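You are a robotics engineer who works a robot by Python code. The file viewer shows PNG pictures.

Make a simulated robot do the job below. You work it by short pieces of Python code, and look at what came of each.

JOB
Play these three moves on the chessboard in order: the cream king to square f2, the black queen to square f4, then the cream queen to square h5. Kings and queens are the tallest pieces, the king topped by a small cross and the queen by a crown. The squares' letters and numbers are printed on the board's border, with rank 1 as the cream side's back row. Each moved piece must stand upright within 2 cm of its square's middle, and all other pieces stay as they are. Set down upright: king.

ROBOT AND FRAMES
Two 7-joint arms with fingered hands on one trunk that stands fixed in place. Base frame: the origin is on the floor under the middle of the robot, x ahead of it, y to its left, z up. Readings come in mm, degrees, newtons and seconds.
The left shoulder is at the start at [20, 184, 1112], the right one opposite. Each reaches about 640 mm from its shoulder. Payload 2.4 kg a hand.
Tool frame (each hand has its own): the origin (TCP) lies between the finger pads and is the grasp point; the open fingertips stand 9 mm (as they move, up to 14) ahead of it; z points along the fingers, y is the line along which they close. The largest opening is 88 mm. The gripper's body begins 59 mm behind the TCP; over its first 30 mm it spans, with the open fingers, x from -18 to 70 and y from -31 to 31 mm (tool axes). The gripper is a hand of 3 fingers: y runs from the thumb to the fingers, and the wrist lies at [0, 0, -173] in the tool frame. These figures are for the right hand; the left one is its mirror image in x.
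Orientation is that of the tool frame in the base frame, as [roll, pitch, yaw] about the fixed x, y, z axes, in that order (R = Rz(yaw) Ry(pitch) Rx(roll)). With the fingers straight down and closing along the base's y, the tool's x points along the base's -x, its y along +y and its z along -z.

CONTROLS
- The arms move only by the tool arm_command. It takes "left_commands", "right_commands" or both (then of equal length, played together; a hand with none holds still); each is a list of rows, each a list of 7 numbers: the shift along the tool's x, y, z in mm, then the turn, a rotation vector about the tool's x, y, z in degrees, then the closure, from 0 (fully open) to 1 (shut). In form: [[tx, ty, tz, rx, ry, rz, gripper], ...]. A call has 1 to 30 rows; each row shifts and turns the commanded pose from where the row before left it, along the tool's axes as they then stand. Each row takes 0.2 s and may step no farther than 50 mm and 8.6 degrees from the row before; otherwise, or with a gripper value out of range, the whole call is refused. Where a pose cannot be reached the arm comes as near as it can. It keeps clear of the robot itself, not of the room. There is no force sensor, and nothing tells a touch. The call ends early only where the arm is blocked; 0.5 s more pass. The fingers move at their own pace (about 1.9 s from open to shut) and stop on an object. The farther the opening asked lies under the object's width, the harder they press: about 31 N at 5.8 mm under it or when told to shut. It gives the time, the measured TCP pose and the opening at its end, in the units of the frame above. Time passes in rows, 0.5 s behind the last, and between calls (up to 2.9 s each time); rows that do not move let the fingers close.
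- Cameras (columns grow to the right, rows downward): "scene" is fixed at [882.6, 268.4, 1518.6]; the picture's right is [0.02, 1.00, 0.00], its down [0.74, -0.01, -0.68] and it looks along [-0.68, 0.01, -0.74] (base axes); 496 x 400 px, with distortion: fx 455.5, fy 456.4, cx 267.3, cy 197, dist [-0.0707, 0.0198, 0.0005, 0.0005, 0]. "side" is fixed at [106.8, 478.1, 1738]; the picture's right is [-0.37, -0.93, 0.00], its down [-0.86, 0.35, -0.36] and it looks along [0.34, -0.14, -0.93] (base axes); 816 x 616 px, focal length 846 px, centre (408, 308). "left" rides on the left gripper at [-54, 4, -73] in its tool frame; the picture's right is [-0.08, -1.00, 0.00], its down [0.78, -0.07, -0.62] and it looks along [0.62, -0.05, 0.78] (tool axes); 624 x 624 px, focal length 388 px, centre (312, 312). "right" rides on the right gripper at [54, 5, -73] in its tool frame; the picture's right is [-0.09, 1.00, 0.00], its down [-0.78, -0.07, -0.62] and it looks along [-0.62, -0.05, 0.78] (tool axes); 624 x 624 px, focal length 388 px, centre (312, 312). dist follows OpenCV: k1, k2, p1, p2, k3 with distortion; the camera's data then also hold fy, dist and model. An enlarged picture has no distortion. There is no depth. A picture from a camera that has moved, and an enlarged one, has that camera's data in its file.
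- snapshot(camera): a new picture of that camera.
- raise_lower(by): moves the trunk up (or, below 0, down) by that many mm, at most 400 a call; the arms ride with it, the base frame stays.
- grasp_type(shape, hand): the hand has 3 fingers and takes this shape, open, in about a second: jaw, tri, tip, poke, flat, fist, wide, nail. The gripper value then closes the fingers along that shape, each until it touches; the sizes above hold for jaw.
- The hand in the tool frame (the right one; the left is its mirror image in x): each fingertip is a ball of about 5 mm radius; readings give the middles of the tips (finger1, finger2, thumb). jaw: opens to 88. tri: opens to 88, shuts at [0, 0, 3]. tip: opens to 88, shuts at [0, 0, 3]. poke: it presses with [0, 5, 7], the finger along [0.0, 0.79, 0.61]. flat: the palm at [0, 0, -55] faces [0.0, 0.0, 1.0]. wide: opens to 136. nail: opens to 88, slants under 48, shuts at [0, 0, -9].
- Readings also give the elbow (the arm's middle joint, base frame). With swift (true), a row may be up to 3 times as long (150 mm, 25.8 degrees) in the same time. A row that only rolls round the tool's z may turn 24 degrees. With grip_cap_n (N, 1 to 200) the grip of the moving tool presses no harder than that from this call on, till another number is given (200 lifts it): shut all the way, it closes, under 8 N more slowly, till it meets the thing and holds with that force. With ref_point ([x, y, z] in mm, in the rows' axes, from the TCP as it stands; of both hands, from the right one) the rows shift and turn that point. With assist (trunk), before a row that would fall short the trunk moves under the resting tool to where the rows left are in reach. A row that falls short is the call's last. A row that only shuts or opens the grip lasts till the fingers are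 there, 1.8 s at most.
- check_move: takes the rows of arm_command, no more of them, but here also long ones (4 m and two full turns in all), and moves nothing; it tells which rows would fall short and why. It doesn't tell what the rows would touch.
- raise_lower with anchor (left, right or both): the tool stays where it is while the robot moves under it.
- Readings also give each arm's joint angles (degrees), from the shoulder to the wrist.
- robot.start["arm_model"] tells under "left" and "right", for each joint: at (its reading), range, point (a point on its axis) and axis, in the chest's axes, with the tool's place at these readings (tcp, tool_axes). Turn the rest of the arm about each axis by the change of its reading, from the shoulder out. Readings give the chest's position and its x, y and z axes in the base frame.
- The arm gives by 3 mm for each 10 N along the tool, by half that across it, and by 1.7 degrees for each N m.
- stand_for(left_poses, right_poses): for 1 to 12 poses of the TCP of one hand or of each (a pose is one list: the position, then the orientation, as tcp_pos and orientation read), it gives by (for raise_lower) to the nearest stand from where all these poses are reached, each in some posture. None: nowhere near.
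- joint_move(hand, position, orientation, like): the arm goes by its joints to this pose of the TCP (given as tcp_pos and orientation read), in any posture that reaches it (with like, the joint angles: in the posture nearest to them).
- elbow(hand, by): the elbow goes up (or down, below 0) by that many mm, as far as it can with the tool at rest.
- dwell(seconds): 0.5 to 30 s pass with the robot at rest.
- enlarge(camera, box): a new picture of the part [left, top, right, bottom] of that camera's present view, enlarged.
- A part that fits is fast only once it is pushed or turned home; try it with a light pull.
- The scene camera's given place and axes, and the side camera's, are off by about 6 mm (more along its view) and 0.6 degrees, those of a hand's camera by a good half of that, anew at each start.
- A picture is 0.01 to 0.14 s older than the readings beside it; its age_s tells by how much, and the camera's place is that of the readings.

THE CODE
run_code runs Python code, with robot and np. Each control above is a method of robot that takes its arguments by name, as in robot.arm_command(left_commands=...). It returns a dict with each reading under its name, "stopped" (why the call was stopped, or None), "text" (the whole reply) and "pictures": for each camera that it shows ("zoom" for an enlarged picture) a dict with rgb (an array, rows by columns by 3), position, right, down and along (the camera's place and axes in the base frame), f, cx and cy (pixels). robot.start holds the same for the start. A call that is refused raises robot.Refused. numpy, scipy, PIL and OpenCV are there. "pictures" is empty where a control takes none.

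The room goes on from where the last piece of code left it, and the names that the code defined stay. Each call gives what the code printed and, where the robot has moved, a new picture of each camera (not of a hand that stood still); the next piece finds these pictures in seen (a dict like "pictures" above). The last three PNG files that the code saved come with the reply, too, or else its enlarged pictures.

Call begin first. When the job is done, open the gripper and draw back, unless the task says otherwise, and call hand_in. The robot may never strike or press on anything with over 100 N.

Request:
begin()

```text
The code runs in /workdir/runs/start0.
clock: 0.0
left_tcp_pos: [26.1, 465.7, 1033.5]
left_orientation: [180.0, -0.1, 180.0]
left_opening: 87.8
left_shape: jaw
left_fingertips: [[-8.6, 49.6, 2.9], [8.4, 48.9, 2.9], [0.4, -50.4, 2.5]]
left_joint angles: [141.2, 21.7, -103.3, 113.2, 47.9, -65.8, -41.3]
left_elbow: [147.4, 295.6, 1280.8]
right_tcp_pos: [324.8, 24.4, 1062.2]
right_orientation: [180.0, 0.1, -180.0]
right_opening: 87.9
right_shape: jaw
right_fingertips: [[8.2, 49.3, 3.9], [-7.6, 48.9, 3.5], [0.0, -49.5, 3.1]]
right_joint angles: [142.4, -7.5, 45.7, 78.5, -22.8, -70.5, -40.0]
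right_elbow: [180.9, -131.9, 1289.6]
trunk travel left (down, up): [-325.0, 505.0]
chest position: [0.2, 0.2, 1111.0]
chest axes: [[1.0, 0.0, -0.0002], [0.0, 1.0, -0.0002], [0.0002, 0.0002, 1.0]]
at 0 s; pictures: scene, right, left, side
```

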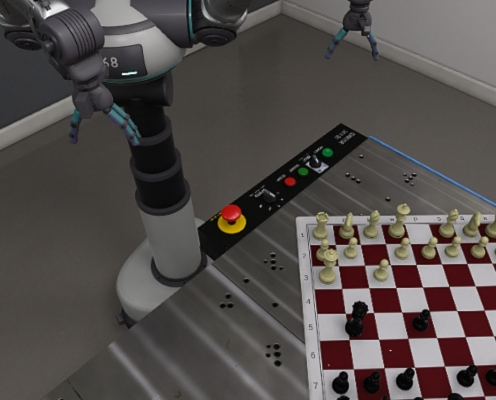

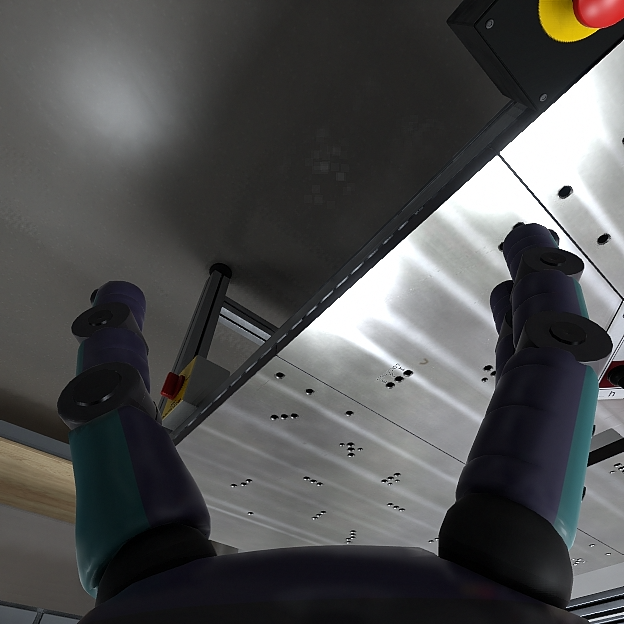

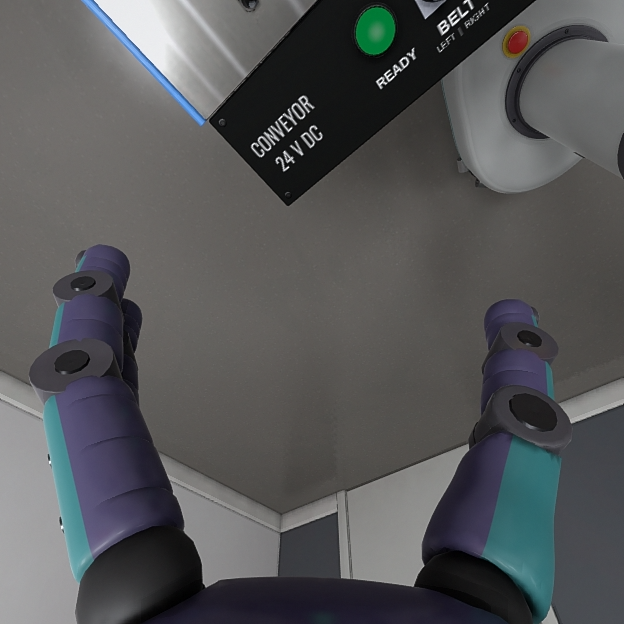

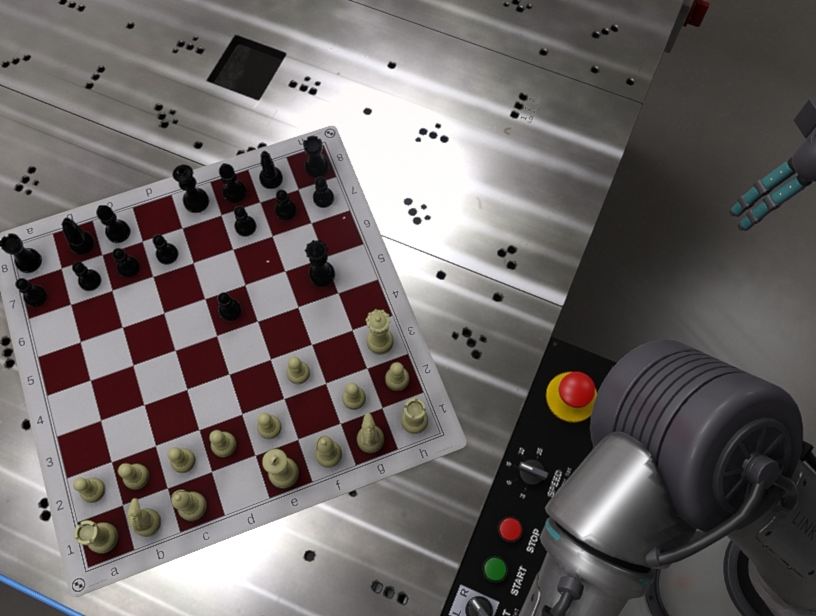

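```python
import numpy as np, cv2, os, json
from PIL import Image
print(robot.start.keys())
for k,v in robot.start['pictures'].items():
    print(k,{a:(b if a!='rgb' else b.shape) for a,b in v.items()})
print(robot.start['arm_model'])
z1=robot.enlarge(camera='side',box=[230,280,480,520])
z2=robot.enlarge(camera='side',box=[170,110,420,350])
z3=robot.enlarge(camera='scene',box=[285,190,496,400])
print(z1['text'])
print({a:(b if a!='rgb' else b.shape) for a,b in z1['pictures']['zoom'].items()})
```

```text
dict_keys(['stopped', 'text', 'clock', 'left_tcp_pos', 'left_orientation', 'left_opening', 'left_shape', 'left_fingertips', 'left_joint angles', 'left_elbow', 'right_tcp_pos', 'right_orientation', 'right_opening', 'right_shape', 'right_fingertips', 'right_joint angles', 'right_elbow', 'trunk travel left (down, up)', 'chest position', 'chest axes', 'pictures', 'arm_model'])
scene {'position': array([ 882.6,  268.4, 1518.6]), 'right': array([0.0195, 0.9998, 0.    ]), 'down': array([ 0.7367, -0.0144, -0.6761]), 'along': array([-0.6759,  0.0132, -0.7368]), 'f': 455.5, 'cx': 267.3, 'cy': 197.0, 'fy': 456.4, 'dist': array([-0.0707,  0.0198,  0.0005,  0.0005,  0.    ]), 'model': 'radial', 'age_s': 0.097, 'rgb': (400, 496, 3)}
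right {'position': array([ 272.6,   29.3, 1135.5]), 'right': array([ 8.450e-02,  9.964e-01, -4.000e-04]), 'down': array([ 0.7805, -0.066 ,  0.6217]), 'along': array([ 0.6195, -0.0529, -0.7833]), 'f': 388.4, 'cx': 312.0, 'cy': 312.0, 'age_s': 0.036, 'rgb': (624, 624, 3)}
left {'position': array([  79. ,  470.5, 1106.3]), 'right': array([ 0.0848, -0.9964, -0.0013]), 'down': array([-0.7802, -0.0671,  0.6219]), 'along': array([-0.6198, -0.0517, -0.7831]), 'f': 388.4, 'cx': 312.0, 'cy': 312.0, 'age_s': 0.052, 'rgb': (624, 624, 3)}
side {'position': array([ 106.8,  478.1, 1738. ]), 'right': array([-0.3741, -0.9274,  0.    ]), 'down': array([-0.8638,  0.3484, -0.3639]), 'along': array([ 0.3375, -0.1361, -0.9314]), 'f': 846.2, 'cx': 408.0, 'cy': 308.0, 'age_s': 0.058, 'rgb': (616, 816, 3)}
{'left': {'at': [141.17, 21.66, -103.3, 113.21, 47.88, -65.78, -41.26], 'range': [[-66.0, 170.0], [-23.0, 147.0], [-147.0, 147.0], [2.0, 144.0], [-164.0, 164.0], [-115.0, 115.0], [-172.0, 172.0]], 'point': [[19.8, 123.0, 0.3], [19.8, 184.1, 0.3], [61.6, 210.6, 52.2], [148.5, 296.1, 169.9], [115.9, 362.8, 157.0], [25.6, 465.8, 95.5], [25.6, 465.8, 40.5]], 'axis': [[0.0, -1.0, -0.0002], [-0.7792, -0.0001, 0.6268], [-0.5826, -0.369, -0.7242], [-0.705, -0.214, 0.6761], [0.6013, -0.6858, 0.41], [0.7517, 0.6594, 0.0005], [-0.0002, -0.0006, 1.0]], 'slides': [False, False, False, False, False, False, False], 'tcp': [25.7, 465.9, -77.6], 'tool_axes': [[-1.0, 0.0001, -0.0002], [0.0001, 1.0, 0.0006], [0.0002, 0.0006, -1.0]]}, 'right': {'at': [142.39, -7.52, 45.73, 78.47, -22.8, -70.5, -40.02], 'range': [[-66.0, 170.0], [-23.0, 147.0], [-147.0, 147.0], [2.0, 144.0], [-164.0, 164.0], [-115.0, 115.0], [-172.0, 172.0]], 'point': [[19.8, -123.4, 0.2], [19.8, -184.5, 0.2], [63.2, -175.1, 56.6], [177.5, -134.6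, 175.0], [233.3, -84.0, 174.2], [324.4, 24.4, 124.2], [324.5, 24.4, 69.2]], 'axis': [[0.0, -1.0, -0.0002], [0.7923, 0.0001, -0.6102], [0.6049, 0.1307, 0.7855], [-0.623, 0.692, 0.3646], [0.6068, 0.7217, -0.333], [0.7656, -0.6433, 0.0008], [0.0012, 0.0002, -1.0]], 'slides': [False, False, False, False, False, False, False], 'tcp': [324.6, 24.4, -48.8], 'tool_axes': [[-1.0, 0.0003, -0.0012], [0.0003, 1.0, 0.0002], [0.0012, 0.0002, -1.0]]}}
2.57 times; it has an f, cx and cy of its own
{'position': array([ 106.8,  478.1, 1738. ]), 'right': array([-0.3741, -0.9274,  0.    ]), 'down': array([-0.8638,  0.3484, -0.3639]), 'along': array([ 0.3375, -0.1361, -0.9314]), 'f': 2172.0, 'cx': 544.0, 'cy': 71.9, 'age_s': 0.058, 'rgb': (616, 816, 3)}
at 0 s; pictures: 002_zoom.png, 003_zoom.png, 004_zoom.png
```

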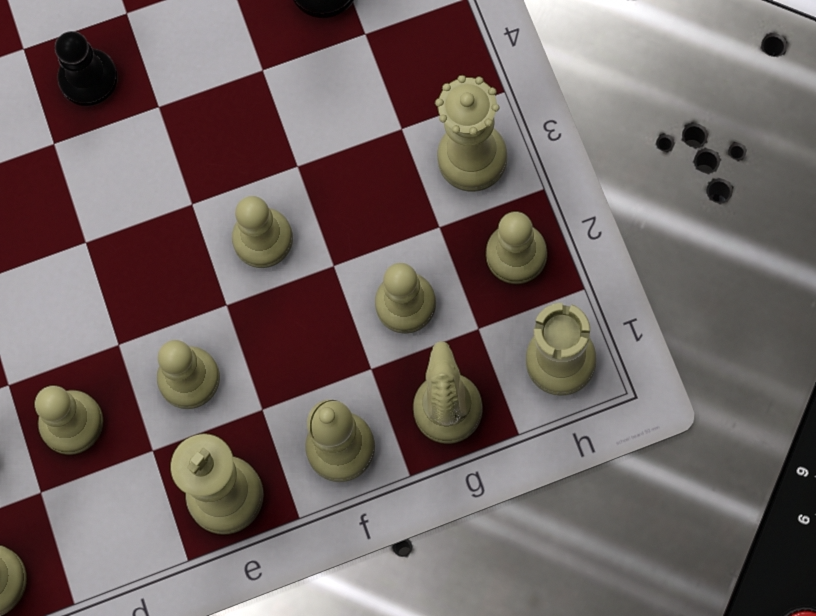

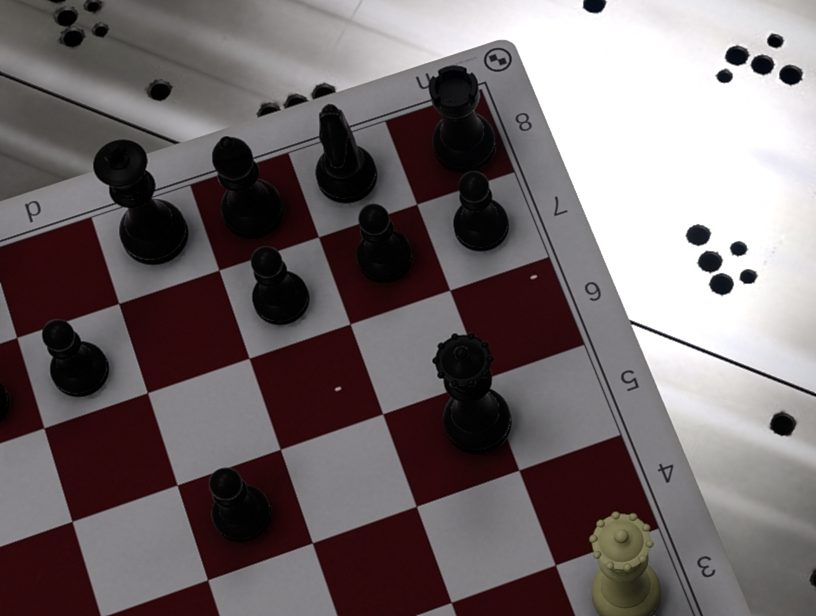

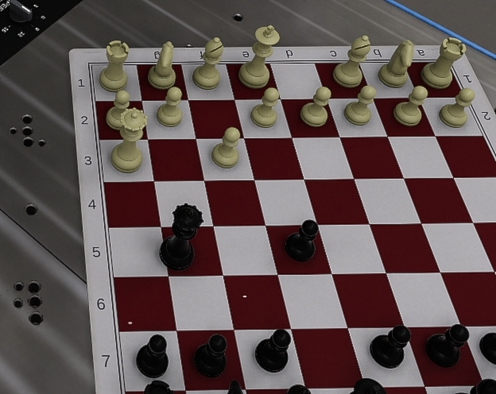

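```python
from scipy.optimize import least_squares
from scipy.spatial.transform import Rotation as Rot
def ray(c,uv):
    u,v=uv
    if 'dist' in c and c['dist'] is not None and np.any(c['dist']):
        K=np.array([[c['f'],0,c['cx']],[0,c.get('fy',c['f']),c['cy']],[0,0,1]])
        x,y=cv2.undistortPoints(np.array([[[u,v]]],float),K,np.array(c['dist']))[0,0]
    else:
        x=(u-c['cx'])/c['f']; y=(v-c['cy'])/c.get('fy',c['f'])
    d=c['along']+x*c['right']+y*c['down']
    return d/np.linalg.norm(d)
def proj(c,P):
    P=np.atleast_2d(P)-c['position']
    x=P@c['right']/(P@c['along']); y=P@c['down']/(P@c['along'])
    if 'dist' in c and c['dist'] is not None and np.any(c['dist']):
        k1,k2,p1,p2,k3=c['dist']; r2=x*x+y*y; s=1+k1*r2+k2*r2*r2+k3*r2**3
        x,y=x*s+2*p1*x*y+p2*(r2+2*x*x), y*s+p1*(r2+2*y*y)+2*p2*x*y
    return np.stack([c['cx']+c['f']*x,c['cy']+c.get('fy',c['f'])*y],-1)
def onz(c,uv,z):
    d=ray(c,uv); return c['position']+d*(z-c['position'][2])/d[2]
def tri(obs):
    A=np.zeros((3,3));b=np.zeros(3)
    for c,uv in obs:
        d=ray(c,uv); M=np.eye(3)-np.outer(d,d); A+=M; b+=M@c['position']
    p=np.linalg.solve(A,b)
    return p,[np.linalg.norm(np.cross(p-c['position'],ray(c,uv))) for c,uv in obs]
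Z1=z1['pictures']['zoom'];Z2=z2['pictures']['zoom'];Z3=z3['pictures']['zoom']
S0=robot.start['pictures']['side'];C0=robot.start['pictures']['scene']
for a,b in [((298,166),(204,181)),((403,129),(154,181)),((227,305),(243,139))]:
    print(tri([(Z1,a),(Z3,b)]))
o1={(7,1):(479,329),(6,1):(372,369),(5,1):(263,410),(5,2):(227,305),(6,2):(334,266),(7,2):(440,227),(6,3):(298,166),(7,3):(403,129),(5,3):(192,205)}
for k,v in o1.items(): print(k,onz(Z1,v,850).round(1))
```

```text
(array([448.32584542, 462.8374503 , 793.98071386]), [np.float64(0.685247511940476), np.float64(0.685247511940588)])
(array([447.28425111, 412.40971644, 794.14966914]), [np.float64(1.3033600611829081), np.float64(1.3033600611828997)])
(array([398.46080593, 513.45279253, 792.21635111]), [np.float64(0.3763182461421334), np.float64(0.3763182461420845)])
(7, 1) [331.4 416.9 850. ]
(6, 1) [332.1 464.5 850. ]
(5, 1) [332.8 512.4 850. ]
(5, 2) [380.8 511.6 850. ]
(6, 2) [379.9 464.  850. ]
(7, 2) [379.2 416.1 850. ]
(6, 3) [427.9 463.1 850. ]
(7, 3) [426.8 415.1 850. ]
(5, 3) [428.2 511.2 850. ]
at 0 s; pictures: none, as the robot has not moved
```

```python
def bpt(p,i,j,h=0):
    x0,y0,z0,th,s=p
    er=np.array([np.cos(th),np.sin(th),0]); ef=np.array([np.sin(th),-np.cos(th),0])
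    return np.array([x0,y0,z0+h])+(i-4)*s*ef+(j-4)*s*er
B=np.array([499,563,793,-0.015,50.5])
def corners(c,B,win=5,tol=6,rng=None):
    g=cv2.cvtColor(c['rgb'],cv2.COLOR_RGB2GRAY)
    out={}
    for i in range(1,8):
        for j in range(1,8):
            P=bpt(B,i,j)
            if (P-c['position'])@c['along']<20: continue
            uv=proj(c,P)[0]
            if not(win+8<uv[0]<g.shape[1]-win-8 and win+8<uv[1]<g.shape[0]-win-8): continue
            q=cv2.cornerSubPix(g,np.array([[uv]],np.float32),(win,win),(-1,-1),(3,50,0.001))[0,0]
            if np.linalg.norm(q-uv)>tol: continue
            # check quadrant pattern
            vals=[]
            for di,dj in [(1,1),(-1,-1),(1,-1),(-1,1)]:
                w=proj(c,bpt(B,i+di*.12,j+dj*.12))[0]-uv+q
                xx,yy=int(round(w[0])),int(round(w[1]))
                if not(0<=xx<g.shape[1] and 0<=yy<g.shape[0]): vals=None;break
                vals.append(float(g[yy,xx]))
            if vals is None: continue
            dd=abs(vals[0]+vals[1]-vals[2]-vals[3])/2
            if dd>25 and abs(vals[0]-vals[1])<.25*dd and abs(vals[2]-vals[3])<.25*dd: out[(i,j)]=q+0.5
    return out
cs=corners(S0,B,win=6); cc=corners(C0,B,win=4)
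print(len(cs),len(cc))
def fitB(sets,B0,fix=None):
    def f(p):
        p=p.copy()
        if fix:
            for k,v in fix.items(): p[k]=v
        return np.concatenate([proj(c,bpt(p,*k))[0]-v for c,d in sets for k,v in d.items()])
    r=least_squares(f,B0,loss='soft_l1',x_scale=[1,1,1,.01,.1]); p=r.x
    if fix:
        for k,v in fix.items(): p[k]=v
    return p,np.sqrt(np.mean(f(p)**2))
print(fitB([(S0,cs),(C0,cc)],B))
for s in (50,50.8,51):
    print(s,fitB([(S0,cs)],B,{4:s}),fitB([(C0,cc)],B,{4:s}))
z=robot.enlarge(camera='side',box=[405,425,470,465])
z=robot.enlarge(camera='scene',box=[300,195,420,295])
```

```text
46 25
(array([ 4.99685031e+02,  5.62933962e+02,  7.94973702e+02, -1.44317605e-02,
        5.05436062e+01]), np.float64(0.5741156701028262))
50 (array([ 4.94796675e+02,  5.61755501e+02,  8.06648939e+02, -1.54385431e-02,
        5.00000000e+01]), np.float64(0.08676117558507229)) (array([ 4.97445850e+02,  5.64698403e+02,  7.91545664e+02, -1.98870999e-03,
        5.00000000e+01]), np.float64(0.2311680301245386))
50.8 (array([ 5.01004634e+02,  5.63093992e+02,  7.91747293e+02, -1.54385429e-02,
        5.08000000e+01]), np.float64(0.08676117384902375)) (array([ 4.91283370e+02,  5.69439187e+02,  7.79912769e+02, -1.98871048e-03,
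        5.08000000e+01]), np.float64(0.2311680009590382))
51 (array([ 5.02556645e+02,  5.63428620e+02,  7.88021829e+02, -1.54385424e-02,
        5.10000000e+01]), np.float64(0.0867611706621675)) (array([ 4.89742672e+02,  5.70624433e+02,  7.77004399e+02, -1.98871318e-03,
        5.10000000e+01]), np.float64(0.23116783017267659))
at 0 s; pictures: 005_zoom.png, 006_zoom.png
```

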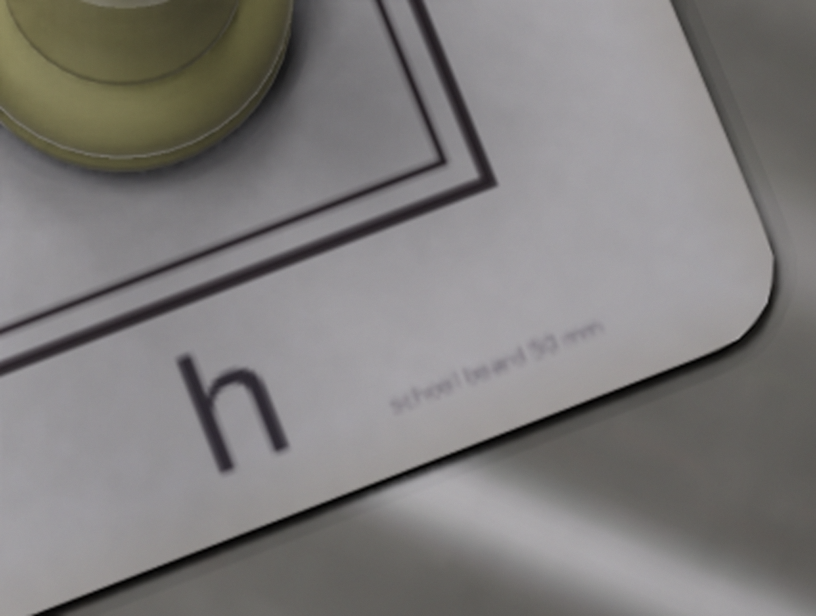

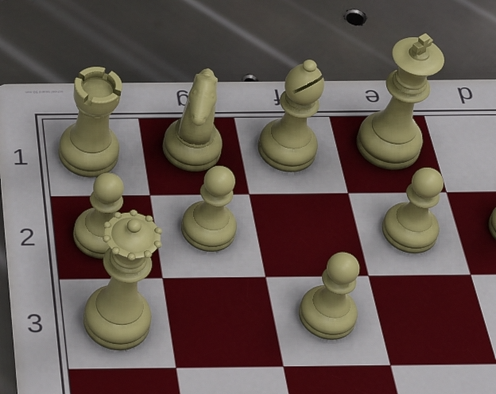

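```python
Z6=z['pictures']['zoom']
B=np.array([496.5,563,799,-0.009,50.])
def sq(name,h=0,p=None):
    p=B if p is None else p
    return bpt(p,'abcdefgh'.index(name[0])+.5,int(name[1])-.5,h)
for n in ['e1','f2','g5','f4','h3','h5']:
    P=sq(n); print(n,P.round(1),np.hypot(P[0]-20,P[1]-184).round(0),np.degrees(np.arctan2(P[1]-184,P[0]-20)).round(1))
print('edge',[onz(S0,u,799).round(0) for u in [(685,0),(640,130),(556,340),(610,362),(445,616)]])
print('estop',tri([(S0,(577,390)),(C0,(231,213))]))
print('king top',tri([(Z1,(200,460)),(Z6,(422,42))]))
print('queen top',tri([(Z1,(467,99)),(Z6,(133,224))]))
print('bishop top',tri([(Z1,(327,414)),(Z6,(310,65))]))
print('pawn head',tri([(Z1,(252,214)),(Z6,(342,268))]))
def Rtool(az,tilt,roll=0):
    # az: heading of fingers (deg), tilt from straight down
    R0=np.diag([-1.,1,-1])
    return Rot.from_euler('z',az,degrees=True).as_matrix()@Rot.from_euler('y',-tilt,degrees=True).as_matrix()@R0@Rot.from_euler('z',roll,degrees=True).as_matrix()
def eul(R): return Rot.from_matrix(R).as_euler('xyz',degrees=True)
def pose(P,R): return [float(a) for a in list(P)+list(eul(R))]
print(Rtool(0,45).round(2))
for n,az in [('e1',50),('f2',41),('g5',27),('f4',34),('h3',27),('h5',22)]:
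    for t in [0,10,20,30,40,45,50,60,70]:
        r=robot.stand_for(left_poses=[pose(sq(n,60),Rtool(az,t))])
        print(n,t,r['text'].replace('\n',' | '))
```

```text
e1 [321.3 539.6 799. ] 466.0 49.7
f2 [370.8 489.1 799. ] 465.0 41.0
g5 [520.4 437.8 799. ] 561.0 26.9
f4 [470.8 488.2 799. ] 544.0 34.0
h3 [419.9 388.7 799. ] 449.0 27.1
h5 [519.9 387.8 799. ] 540.0 22.2
edge [array([ 729., -188.,  799.]), array([564., -31., 799.]), array([345., 195., 799.]), array([297., 148., 799.]), array([113., 434., 799.])]
estop (array([278.21284972, 204.79290882, 813.93307365]), [np.float64(1.5410957043859053), np.float64(1.5410957043859295)])
king top (array([317.25678499, 541.11366925, 872.27280896]), [np.float64(0.4615475943915079), np.float64(0.4615475943914783)])
queen top (array([421.52857553, 387.5712389 , 872.27244921]), [np.float64(0.9620844285984363), np.float64(0.9620844285984146)])
bishop top (array([319.18945369, 488.2840212 , 858.74409845]), [np.float64(0.021028317742057958), np.float64(0.02102831774210742)])
pawn head (array([420.58017286, 488.97801547, 833.35989304]), [np.float64(0.11380066140678455), np.float64(0.1138006614067796)])
[[-0.71  0.    0.71]
 [ 0.    1.    0.  ]
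 [-0.71  0.   -0.71]]
e1 0 by: None
e1 10 by: -100.0
e1 20 by: -100.0
e1 30 by: -100.0
e1 40 by: -100.0
e1 45 by: 0.0
e1 50 by: 0.0
e1 60 by: 0.0
e1 70 by: 0.0
f2 0 by: None
f2 10 by: -100.0
f2 20 by: -100.0
f2 30 by: -100.0
f2 40 by: 0.0
f2 45 by: 0.0
f2 50 by: 0.0
f2 60 by: 0.0
f2 70 by: 0.0
g5 0 by: None
g5 10 by: None
g5 20 by: None
g5 30 by: None
g5 40 by: None
g5 45 by: -100.0
g5 50 by: -100.0
g5 60 by: -200.0
g5 70 by: -200.0
f4 0 by: None
f4 10 by: None
f4 20 by: None
f4 30 by: None
f4 40 by: -100.0
f4 45 by: -100.0
f4 50 by: -100.0
f4 60 by: -200.0
f4 70 by: -200.0
h3 0 by: None
h3 10 by: -100.0
h3 20 by: -100.0
h3 30 by: -100.0
h3 40 by: 0.0
h3 45 by: 0.0
h3 50 by: 0.0
h3 60 by: 0.0
h3 70 by: 0.0
h5 0 by: None
h5 10 by: None
h5 20 by: None
h5 30 by: None
h5 40 by: -100.0
h5 45 by: -100.0
h5 50 by: -100.0
h5 60 by: -200.0
h5 70 by: -200.0
at 0 s; pictures: scene, side
```

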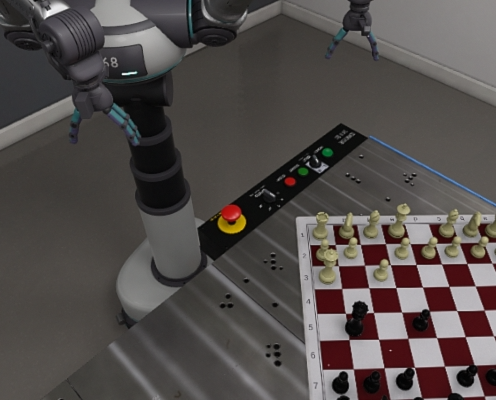

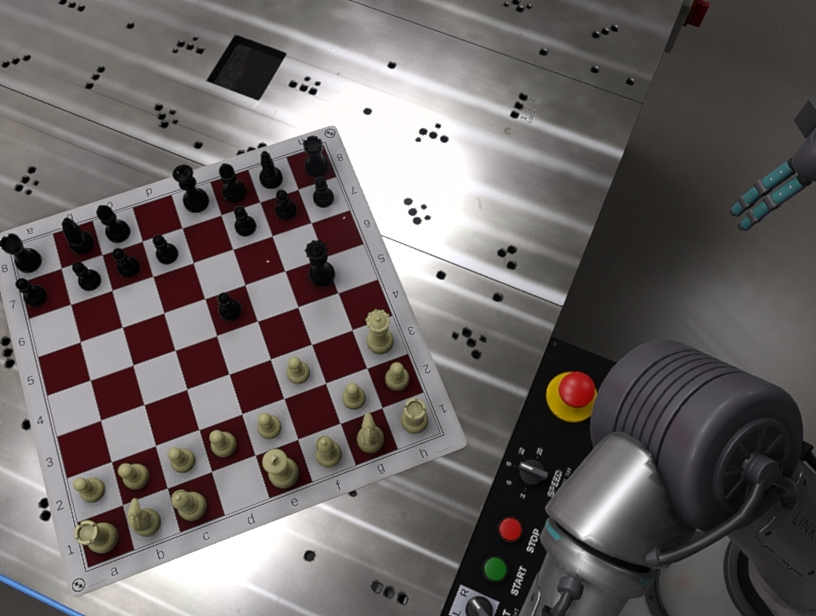

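```python
ST=dict(robot.start)
GR=0.0
def upd(r):
    for k,v in r.items():
        if k not in('pictures','text'): ST[k]=v
    return r
def cur():
    return np.array(ST['left_tcp_pos'],float),Rot.from_euler('xyz',ST['left_orientation'],degrees=True).as_matrix()
def rows_to(P0,R0,P1,R1,g,step=25,astep=6):
    rv=Rot.from_matrix(R0.T@R1).as_rotvec()
    n=max(1,int(np.ceil(max(np.linalg.norm(P1-P0)/step,np.degrees(np.linalg.norm(rv))/astep))))
    rows=[];R=R0
    for k in range(n):
        d=R.T@((P1-P0)/n)
        rows.append([float(a) for a in list(d)+list(np.degrees(rv/n))+[g]])
        R=R@Rot.from_rotvec(rv/n).as_matrix()
    return rows
def plan(wps,g=None,step=25,astep=6):
    g=GR if g is None else g
    P,R=cur();rows=[]
    for P1,R1 in wps:
        P1=np.array(P1,float)
        rows+=rows_to(P,R,P1,R1,g,step,astep);P,R=P1,R1
    return rows
def show():
    print({k:ST[k] for k in ['clock','left_tcp_pos','left_orientation','left_opening','left_joint angles','left_elbow','chest position','stopped']})
def go(wps,g=None,step=25,astep=6):
    rows=plan(wps,g,step,astep)
    for i in range(0,len(rows),30):
        r=upd(robot.arm_command(left_commands=rows[i:i+30]))
        if r['stopped']: print('STOPPED',r['text']);break
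    show();return r
rows=plan([((330,450,1040),Rtool(40,45))])
print(len(rows))
r=robot.check_move(left_commands=rows);print(r['text'])
```

```text
13
every row is in reach
left fingertips at the last pose, as now bent (base frame): [[304.0, 493.0, 1044.0], [296.0, 486.0, 1033.0], [364.0, 413.0, 1039.0]]
at 0 s; pictures: scene, side
```

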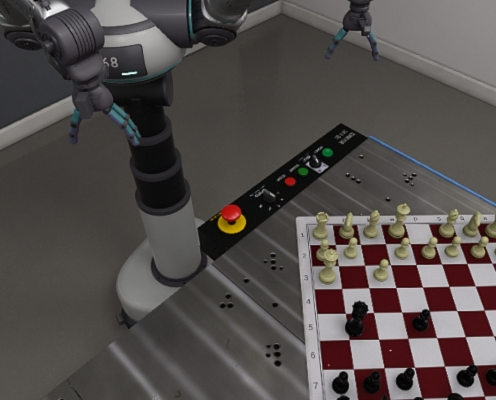

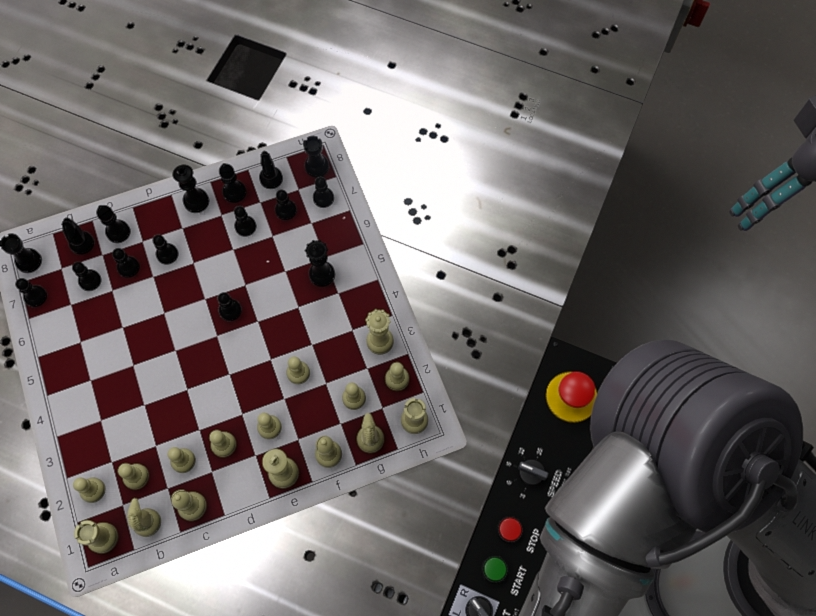

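```python
r=go([((330,450,1040),Rtool(40,45))])
V=[]
def keep():
    c=robot.snapshot(camera='left')['pictures']['left']
    c=dict(c); c['tcp'],c['R']=cur(); V.append(c); return c
c=keep()
print(r['pictures'].keys())
```

```text
{'clock': 3.2, 'left_tcp_pos': [329.7, 449.4, 1041.5], 'left_orientation': [-179.5, 45.0, -139.7], 'left_opening': 87.8, 'left_joint angles': [128.1, -9.6, -67.3, 115.4, 110.8, -44.3, 7.1], 'left_elbow': [216.6, 165.9, 1249.6], 'chest position': [0.3, 0.1, 1110.7], 'stopped': None}
dict_keys([])
at 3 s; pictures: scene, left, side
```

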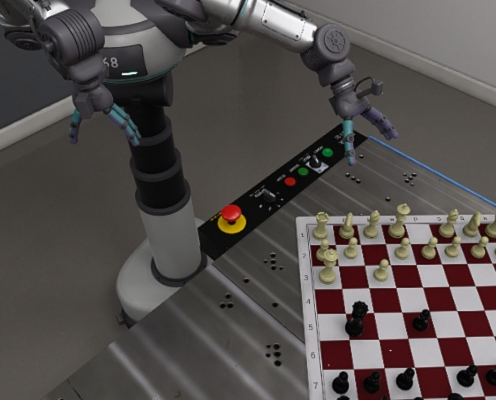

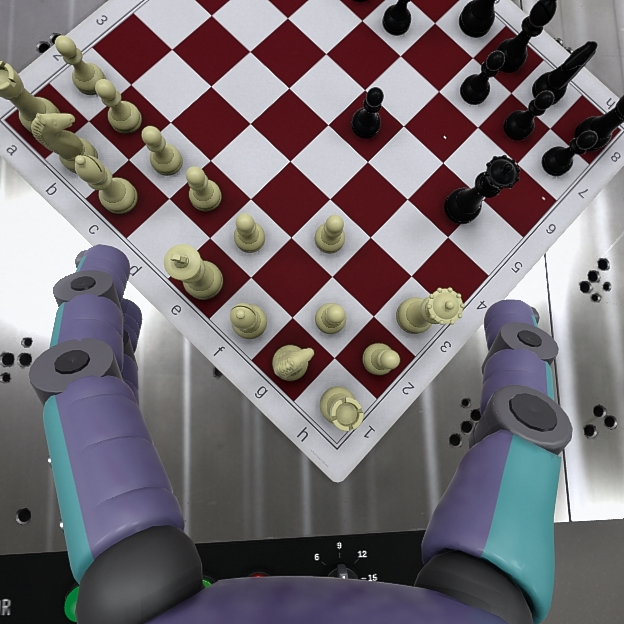

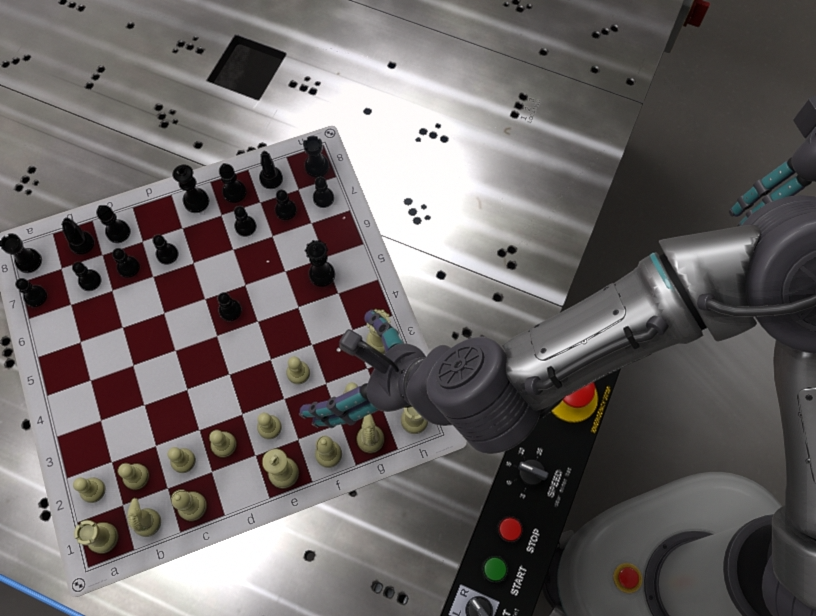

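```python
c['cor']=corners(c,B,win=7,tol=12); print(len(c['cor']))
p,e=fitB([(c,c['cor'])],B,{4:50});print(p.round(4),e)
r=upd(robot.raise_lower(by=-100));show()
c=keep()
c['cor']=corners(c,p,win=9,tol=12); print(len(c['cor']))
p,e=fitB([(c,c['cor'])],B,{4:50});print(p.round(4),e)
```

```text
38
[ 4.933258e+02  5.628527e+02  7.974864e+02 -5.900000e-03  5.000000e+01] 0.18469129569554757
{'clock': 5.0, 'left_tcp_pos': [329.4, 448.9, 941.2], 'left_orientation': [-179.6, 45.0, -139.8], 'left_opening': 87.8, 'left_joint angles': [127.0, -10.0, -68.3, 115.6, 111.2, -45.6, 7.4], 'left_elbow': [218.8, 166.9, 1147.8], 'chest position': [-0.9, -0.4, 1011.3], 'stopped': None}
24
[ 4.923353e+02  5.638175e+02  7.982045e+02 -4.300000e-03  5.000000e+01] 0.23628238481393182
at 5 s; pictures: scene, right, left, side
```

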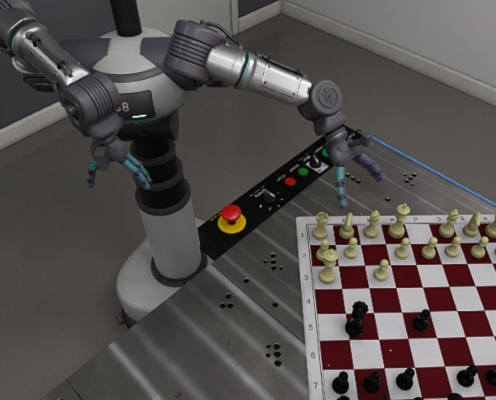

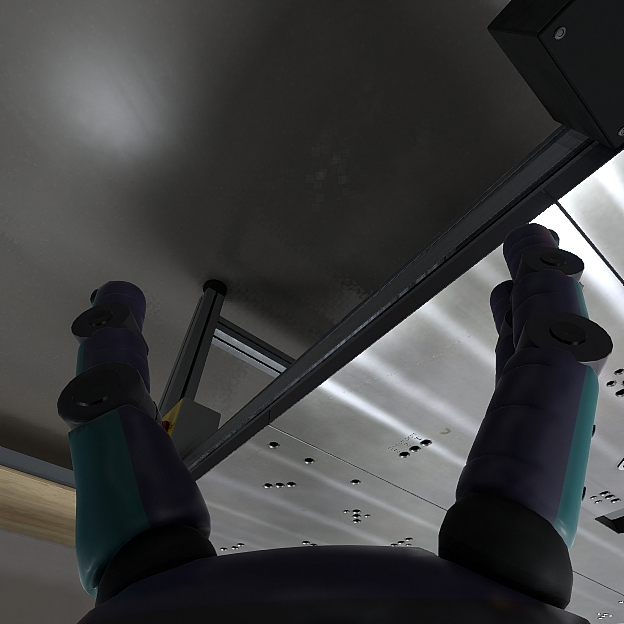

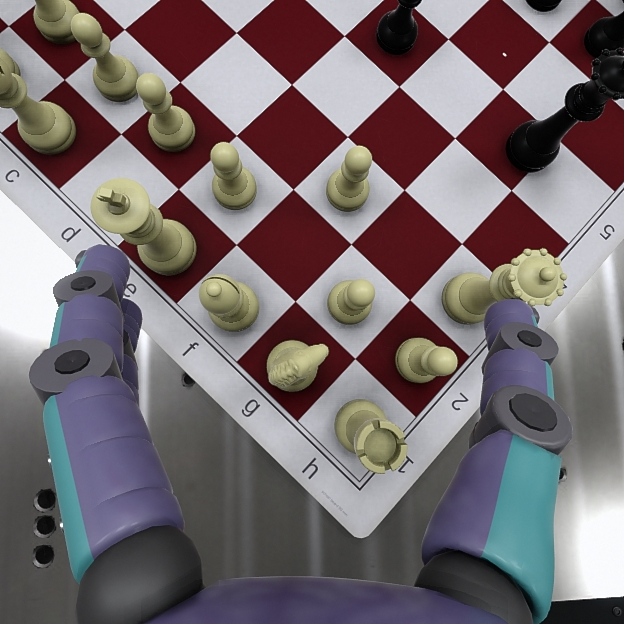

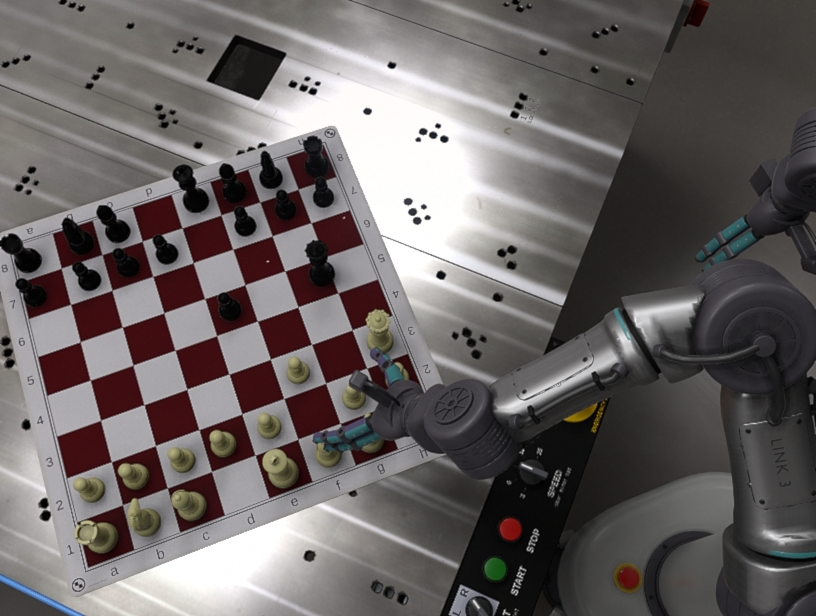

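```python
B=p.copy()
zk=robot.enlarge(camera='left',box=[75,160,215,300])['pictures']['zoom']
zq=robot.enlarge(camera='left',box=[430,215,580,365])['pictures']['zoom']
zb=robot.enlarge(camera='left',box=[484,40,624,180])['pictures']['zoom']
def refine(c,cor,B):
    # camera pose from the board corners, in the frame where the board is B
    R0=np.stack([c['right'],c['down'],c['along']],1)
    def mk(x):
        R=Rot.from_rotvec(x[3:]).as_matrix()@R0
        d=dict(c);d['position']=c['position']+x[:3];d['right'],d['down'],d['along']=R[:,0],R[:,1],R[:,2];return d
    f=lambda x:np.concatenate([proj(mk(x),bpt(B,*k))[0]-v for k,v in cor.items()])
    r=least_squares(f,np.zeros(6),loss='soft_l1',x_scale=[1,1,1,.003,.003,.003])
    return mk(r.x),r.x,np.sqrt(np.mean(r.fun**2))
def withpose(z,c):
    d=dict(z)
    for k in('position','right','down','along'): d[k]=c[k]
    return d
Sr,x,e=refine(S0,cs,B);print(x.round(4),e)
Cr,x,e=refine(C0,cc,B);print(x.round(4),e)
V0r,x,e=refine(V[0],V[0]['cor'],B);print(x.round(4),e)
V1r,x,e=refine(V[1],V[1]['cor'],B);print(x.round(4),e)
print('king top',tri([(withpose(Z1,Sr),(200,460)),(withpose(Z6,Cr),(422,42)),(V1r,(112,198))]))
print('queen top',tri([(withpose(Z1,Sr),(467,99)),(withpose(Z6,Cr),(133,224)),(V1r,(547,273))]))
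print('bishop top',tri([(withpose(Z1,Sr),(327,414)),(withpose(Z6,Cr),(310,65)),(V1r,(213,288))]))
print('pawn head',tri([(withpose(Z1,Sr),(252,214)),(withpose(Z6,Cr),(342,268)),(V1r,(358,160))]))
for n in ['e1','h3','g5']: print(n,sq(n))
```

```text
[ 5.4800e-02 -2.7768e+00 -7.5405e+00  5.0000e-04  1.8000e-03  1.1300e-02] 0.07927135204048605
[ 1.0855e+00 -3.4498e+00 -1.1057e+00  3.5000e-03  1.1200e-02 -2.2000e-03] 0.17788566103597553
[ 0.2949 -0.112   1.1086  0.0017  0.0029  0.0025] 0.09607288078448224
[ 9.183e-01 -4.450e-01  3.842e-01  1.100e-03  3.500e-03  9.000e-04] 0.11631672159526686
king top (array([311.93087518, 540.32458624, 878.29772574]), [np.float64(0.17357507046148637), np.float64(0.487994530825175), np.float64(0.6294654042676152)])
queen top (array([416.05896913, 389.08757772, 876.40325071]), [np.float64(0.3060139636956222), np.float64(0.8032577059770198), np.float64(0.7661330805475725)])
bishop top (array([314.04375689, 488.24885937, 865.61594831]), [np.float64(0.18079305972508183), np.float64(0.1416322514897552), np.float64(0.3082413196260654)])
pawn head (array([414.57864841, 489.55561451, 838.36291064]), [np.float64(0.3550609245846357), np.float64(0.5210353937570938), np.float64(0.3910465079720586)])
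e1 [317.23048143 539.56253398 798.20449568]
h3 [416.591151   389.13827615 798.20449568]
g5 [516.80305347 438.71220683 798.20449568]
at 5 s; pictures: 070_zoom.png, 071_zoom.png, 072_zoom.png
```

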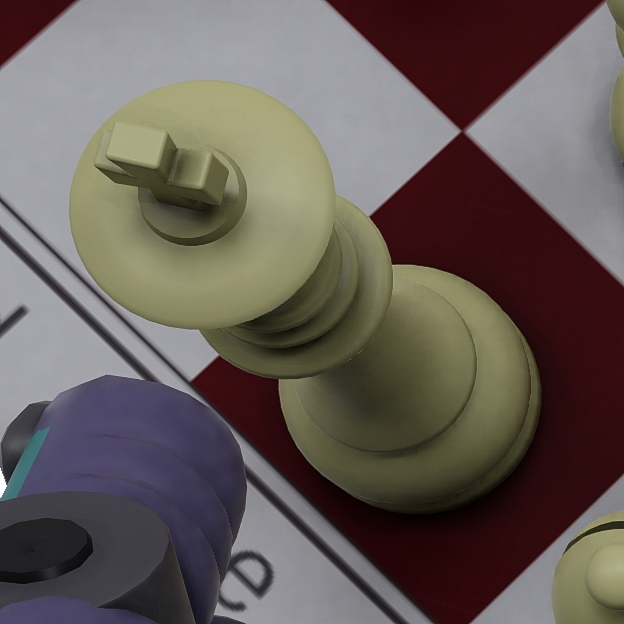

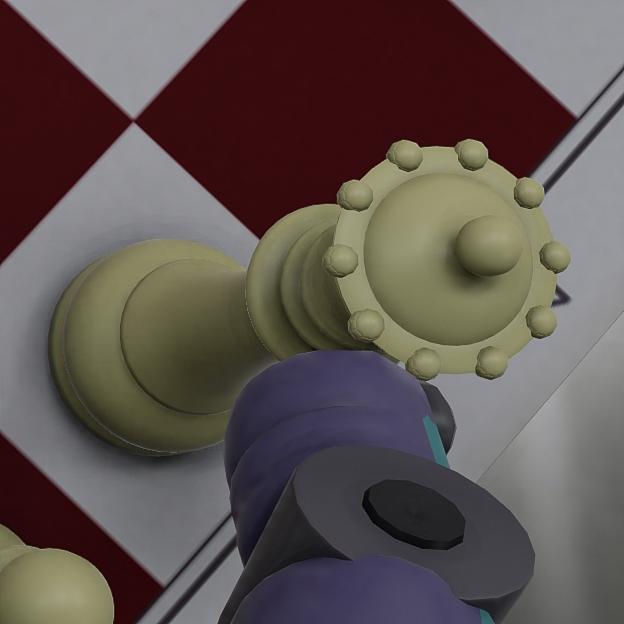

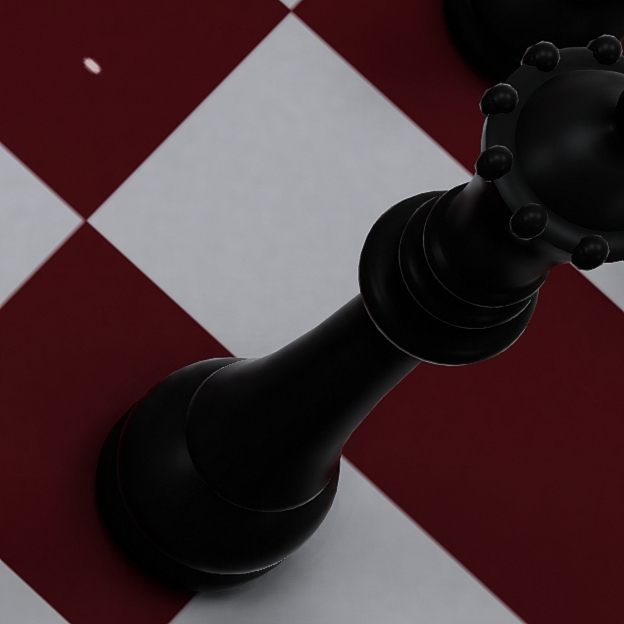

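```python
def fitrings(obs,xy0,h0,fixh=None):
    # obs: {name:[(cam,[pts])]}
    names=list(obs)
    def f(x):
        out=[]
        for i,n in enumerate(names):
            h,r=x[2+2*i:4+2*i]
            for c,pts in obs[n]:
                for uv in pts:
                    P=onz(c,uv,B[2]+h); out.append(np.hypot(*(P[:2]-x[:2]))-r)
            if fixh and n in fixh: out.append(10*(h-fixh[n]))
        return np.array(out)
    x0=list(xy0)
    for n in names:x0+=[h0[n],10]
    r=least_squares(f,x0)
    print('axis',r.x[:2].round(1),{n:r.x[2+2*i:4+2*i].round(1).tolist() for i,n in enumerate(names)},'rms',np.sqrt(np.mean(r.fun**2)).round(2))
    return r.x
zkr=withpose(zk,V1r);zqr=withpose(zq,V1r);zbr=withpose(zb,V1r);Z1r=withpose(Z1,Sr);Z6r=withpose(Z6,Cr);Z2r=withpose(Z2,Sr)
K=fitrings({'head':[(zkr,[(69,210),(205,80),(335,200),(200,329),(108,118),(110,295)]),(Z6r,[(393,54),(445,57),(419,76)]),(Z1r,[(171,466),(235,465),(203,433)])],
 'collar':[(zkr,[(392,278),(298,378),(345,199),(205,337),(365,348)]),(Z6r,[(388,85),(430,88),(408,104)])],
 'ring':[(zkr,[(358,268),(282,349),(225,330),(337,218)])],
 'shoulder':[(zkr,[(476,362),(385,452),(297,385),(410,280)])],
 'base':[(zkr,[(541,396),(415,514),(505,480)]),(Z6r,[(390,171)])]},(313,540),dict(head=70,collar=52,ring=55,shoulder=12,base=2),dict(base=1.5))
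Q=fitrings({'head':[(zqr,[(333,258),(437,145),(455,374),(551,225)])],
 'collar':[(zqr,[(245,293),(330,204),(272,356),(272,225)]),(Z6r,[(104,264),(152,266),(128,283)])],
 'ring':[(zqr,[(281,290),(330,224),(308,346)])],
 'shoulder':[(zqr,[(120,335),(200,258),(200,414)])],
 'base':[(zqr,[(48,345),(150,456),(80,420)]),(Z6r,[(117,351)])]},(416,389),dict(head=70,collar=52,ring=55,shoulder=12,base=2),dict(base=1.5))
BQ=fitrings({'head':[(zbr,[(481,135),(570,47),(560,251)])],
 'collar':[(zbr,[(358,270),(455,366),(440,191),(538,298)])],
 'ring':[(zbr,[(399,252),(478,329),(435,198)])],
 'shoulder':[(zbr,[(187,425),(275,511),(240,361),(335,478)])],
 'base':[(zbr,[(96,485),(205,592),(125,560)]),(Z2r,[(478,453),(443,422),(512,420)])]},(516,438),dict(head=70,collar=52,ring=55,shoulder=12,base=2),dict(base=1.5))
def hat(c,uv,xy):
    d=ray(c,uv);t=((np.array(xy)-c['position'][:2])@d[:2])/(d[:2]@d[:2]);P=c['position']+t*d;return (P[2]-B[2]).round(1),np.hypot(*(P[:2]-xy)).round(1)
print('king top',hat(zkr,(138,145),K[:2]),'q top',hat(zqr,(491,245),Q[:2]))
for uv in [(358,293),(415,365),(300,330),(352,432),(490,200),(470,183),(545,275)]: print(uv,hat(zbr,uv,BQ[:2]))
```

```text
axis [312.2 541.2] {'head': [69.7, 12.5], 'collar': [47.0, 10.7], 'ring': [50.4, 8.4], 'shoulder': [15.6, 11.3], 'base': [1.5, 16.5]} rms 0.29
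axis [416.5 389.1] {'head': [70.3, 12.5], 'collar': [49.2, 11.0], 'ring': [51.5, 8.1], 'shoulder': [15.4, 11.1], 'base': [1.5, 15.9]} rms 0.14
axis [520.9 423.8] {'head': [70.0, 12.6], 'collar': [49.2, 11.2], 'ring': [52.4, 8.6], 'shoulder': [15.5, 11.3], 'base': [1.5, 16.2]} rms 0.3
king top (np.float64(82.8), np.float64(0.0)) q top (np.float64(77.5), np.float64(0.0))
(358, 293) (np.float64(39.7), np.float64(5.9))
(415, 365) (np.float64(38.8), np.float64(5.6))
(300, 330) (np.float64(30.5), np.float64(7.4))
(352, 432) (np.float64(26.0), np.float64(7.3))
(490, 200) (np.float64(58.9), np.float64(3.7))
(470, 183) (np.float64(58.7), np.float64(6.7))
(545, 275) (np.float64(57.8), np.float64(6.9))
at 5 s; pictures: none, as the robot has not moved
```

```python
GR=0.45
views=[((370,480,960),Rtool(15,50)),((400,480,970),Rtool(65,50)),((400,440,960),Rtool(35,65)),((370,460,950),Rtool(35,25))]
print(robot.check_move(left_commands=plan(views,step=60,astep=8.5)[:30])['text'])
for w in views[:3]:
    go([w]); c=keep(); c['cor']=corners(c,B,win=8,tol=14); print(len(c['cor']),fitB([(c,c['cor'])],B,{4:50}))
print(ST['left_fingertips'])
P,R=cur()
for cam,cc_ in(('scene',Cr),('side',Sr)):
    uv=proj(cc_,P-R[:,2]*30)[0]; w=45 if cam=='scene' else 75
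    robot.enlarge(camera=cam,box=[int(uv[0]-w),int(uv[1]-w),int(uv[0]+w),int(uv[1]+w)])
```

```text
every row is in reach
left fingertips at the last pose, as now bent (base frame): [[349.0, 506.0, 951.0], [337.0, 497.0, 944.0], [400.0, 420.0, 947.0]]
{'clock': 6.5, 'left_tcp_pos': [370.7, 481.3, 960.5], 'left_orientation': [179.5, 49.8, -165.4], 'left_opening': 48.7, 'left_joint angles': [128.4, 7.4, -68.6, 95.5, 106.7, -60.4, -9.0], 'left_elbow': [205.6, 238.8, 1147.2], 'chest position': [-0.9, -0.5, 1011.2], 'stopped': None}
31 (array([ 4.92278892e+02,  5.62888723e+02,  7.98109800e+02, -5.58586243e-03,
        5.00000000e+01]), np.float64(0.2648486375333979))
{'clock': 8.7, 'left_tcp_pos': [400.8, 478.8, 967.9], 'left_orientation': [-179.7, 50.1, -114.3], 'left_opening': 47.7, 'left_joint angles': [111.2, -12.1, -77.4, 85.3, 74.9, -34.5, 82.0], 'left_elbow': [240.6, 158.9, 1091.4], 'chest position': [-0.9, -0.5, 1010.9], 'stopped': None}
36 (array([ 4.95105814e+02,  5.62709472e+02,  7.97492606e+02, -7.51038663e-03,
        5.00000000e+01]), np.float64(0.2951543579177687))
{'clock': 10.4, 'left_tcp_pos': [396.8, 440.6, 962.1], 'left_orientation': [-179.7, 65.1, -145.2], 'left_opening': 47.7, 'left_joint angles': [111.3, -17.1, -73.3, 112.2, 145.3, -52.1, -1.9], 'left_elbow': [242.0, 135.4, 1092.5], 'chest position': [-0.9, -0.4, 1011.8], 'stopped': None}
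36 (array([ 4.94130735e+02,  5.63556558e+02,  7.96088628e+02, -9.23253636e-03,
        5.00000000e+01]), np.float64(0.469503579132297))
[[-8.4, 28.5, 3.9], [7.8, 28.8, 3.7], [-0.3, -30.1, 2.3]]
at 10 s; pictures: scene, left, side, 080_zoom.png, 081_zoom.png
```

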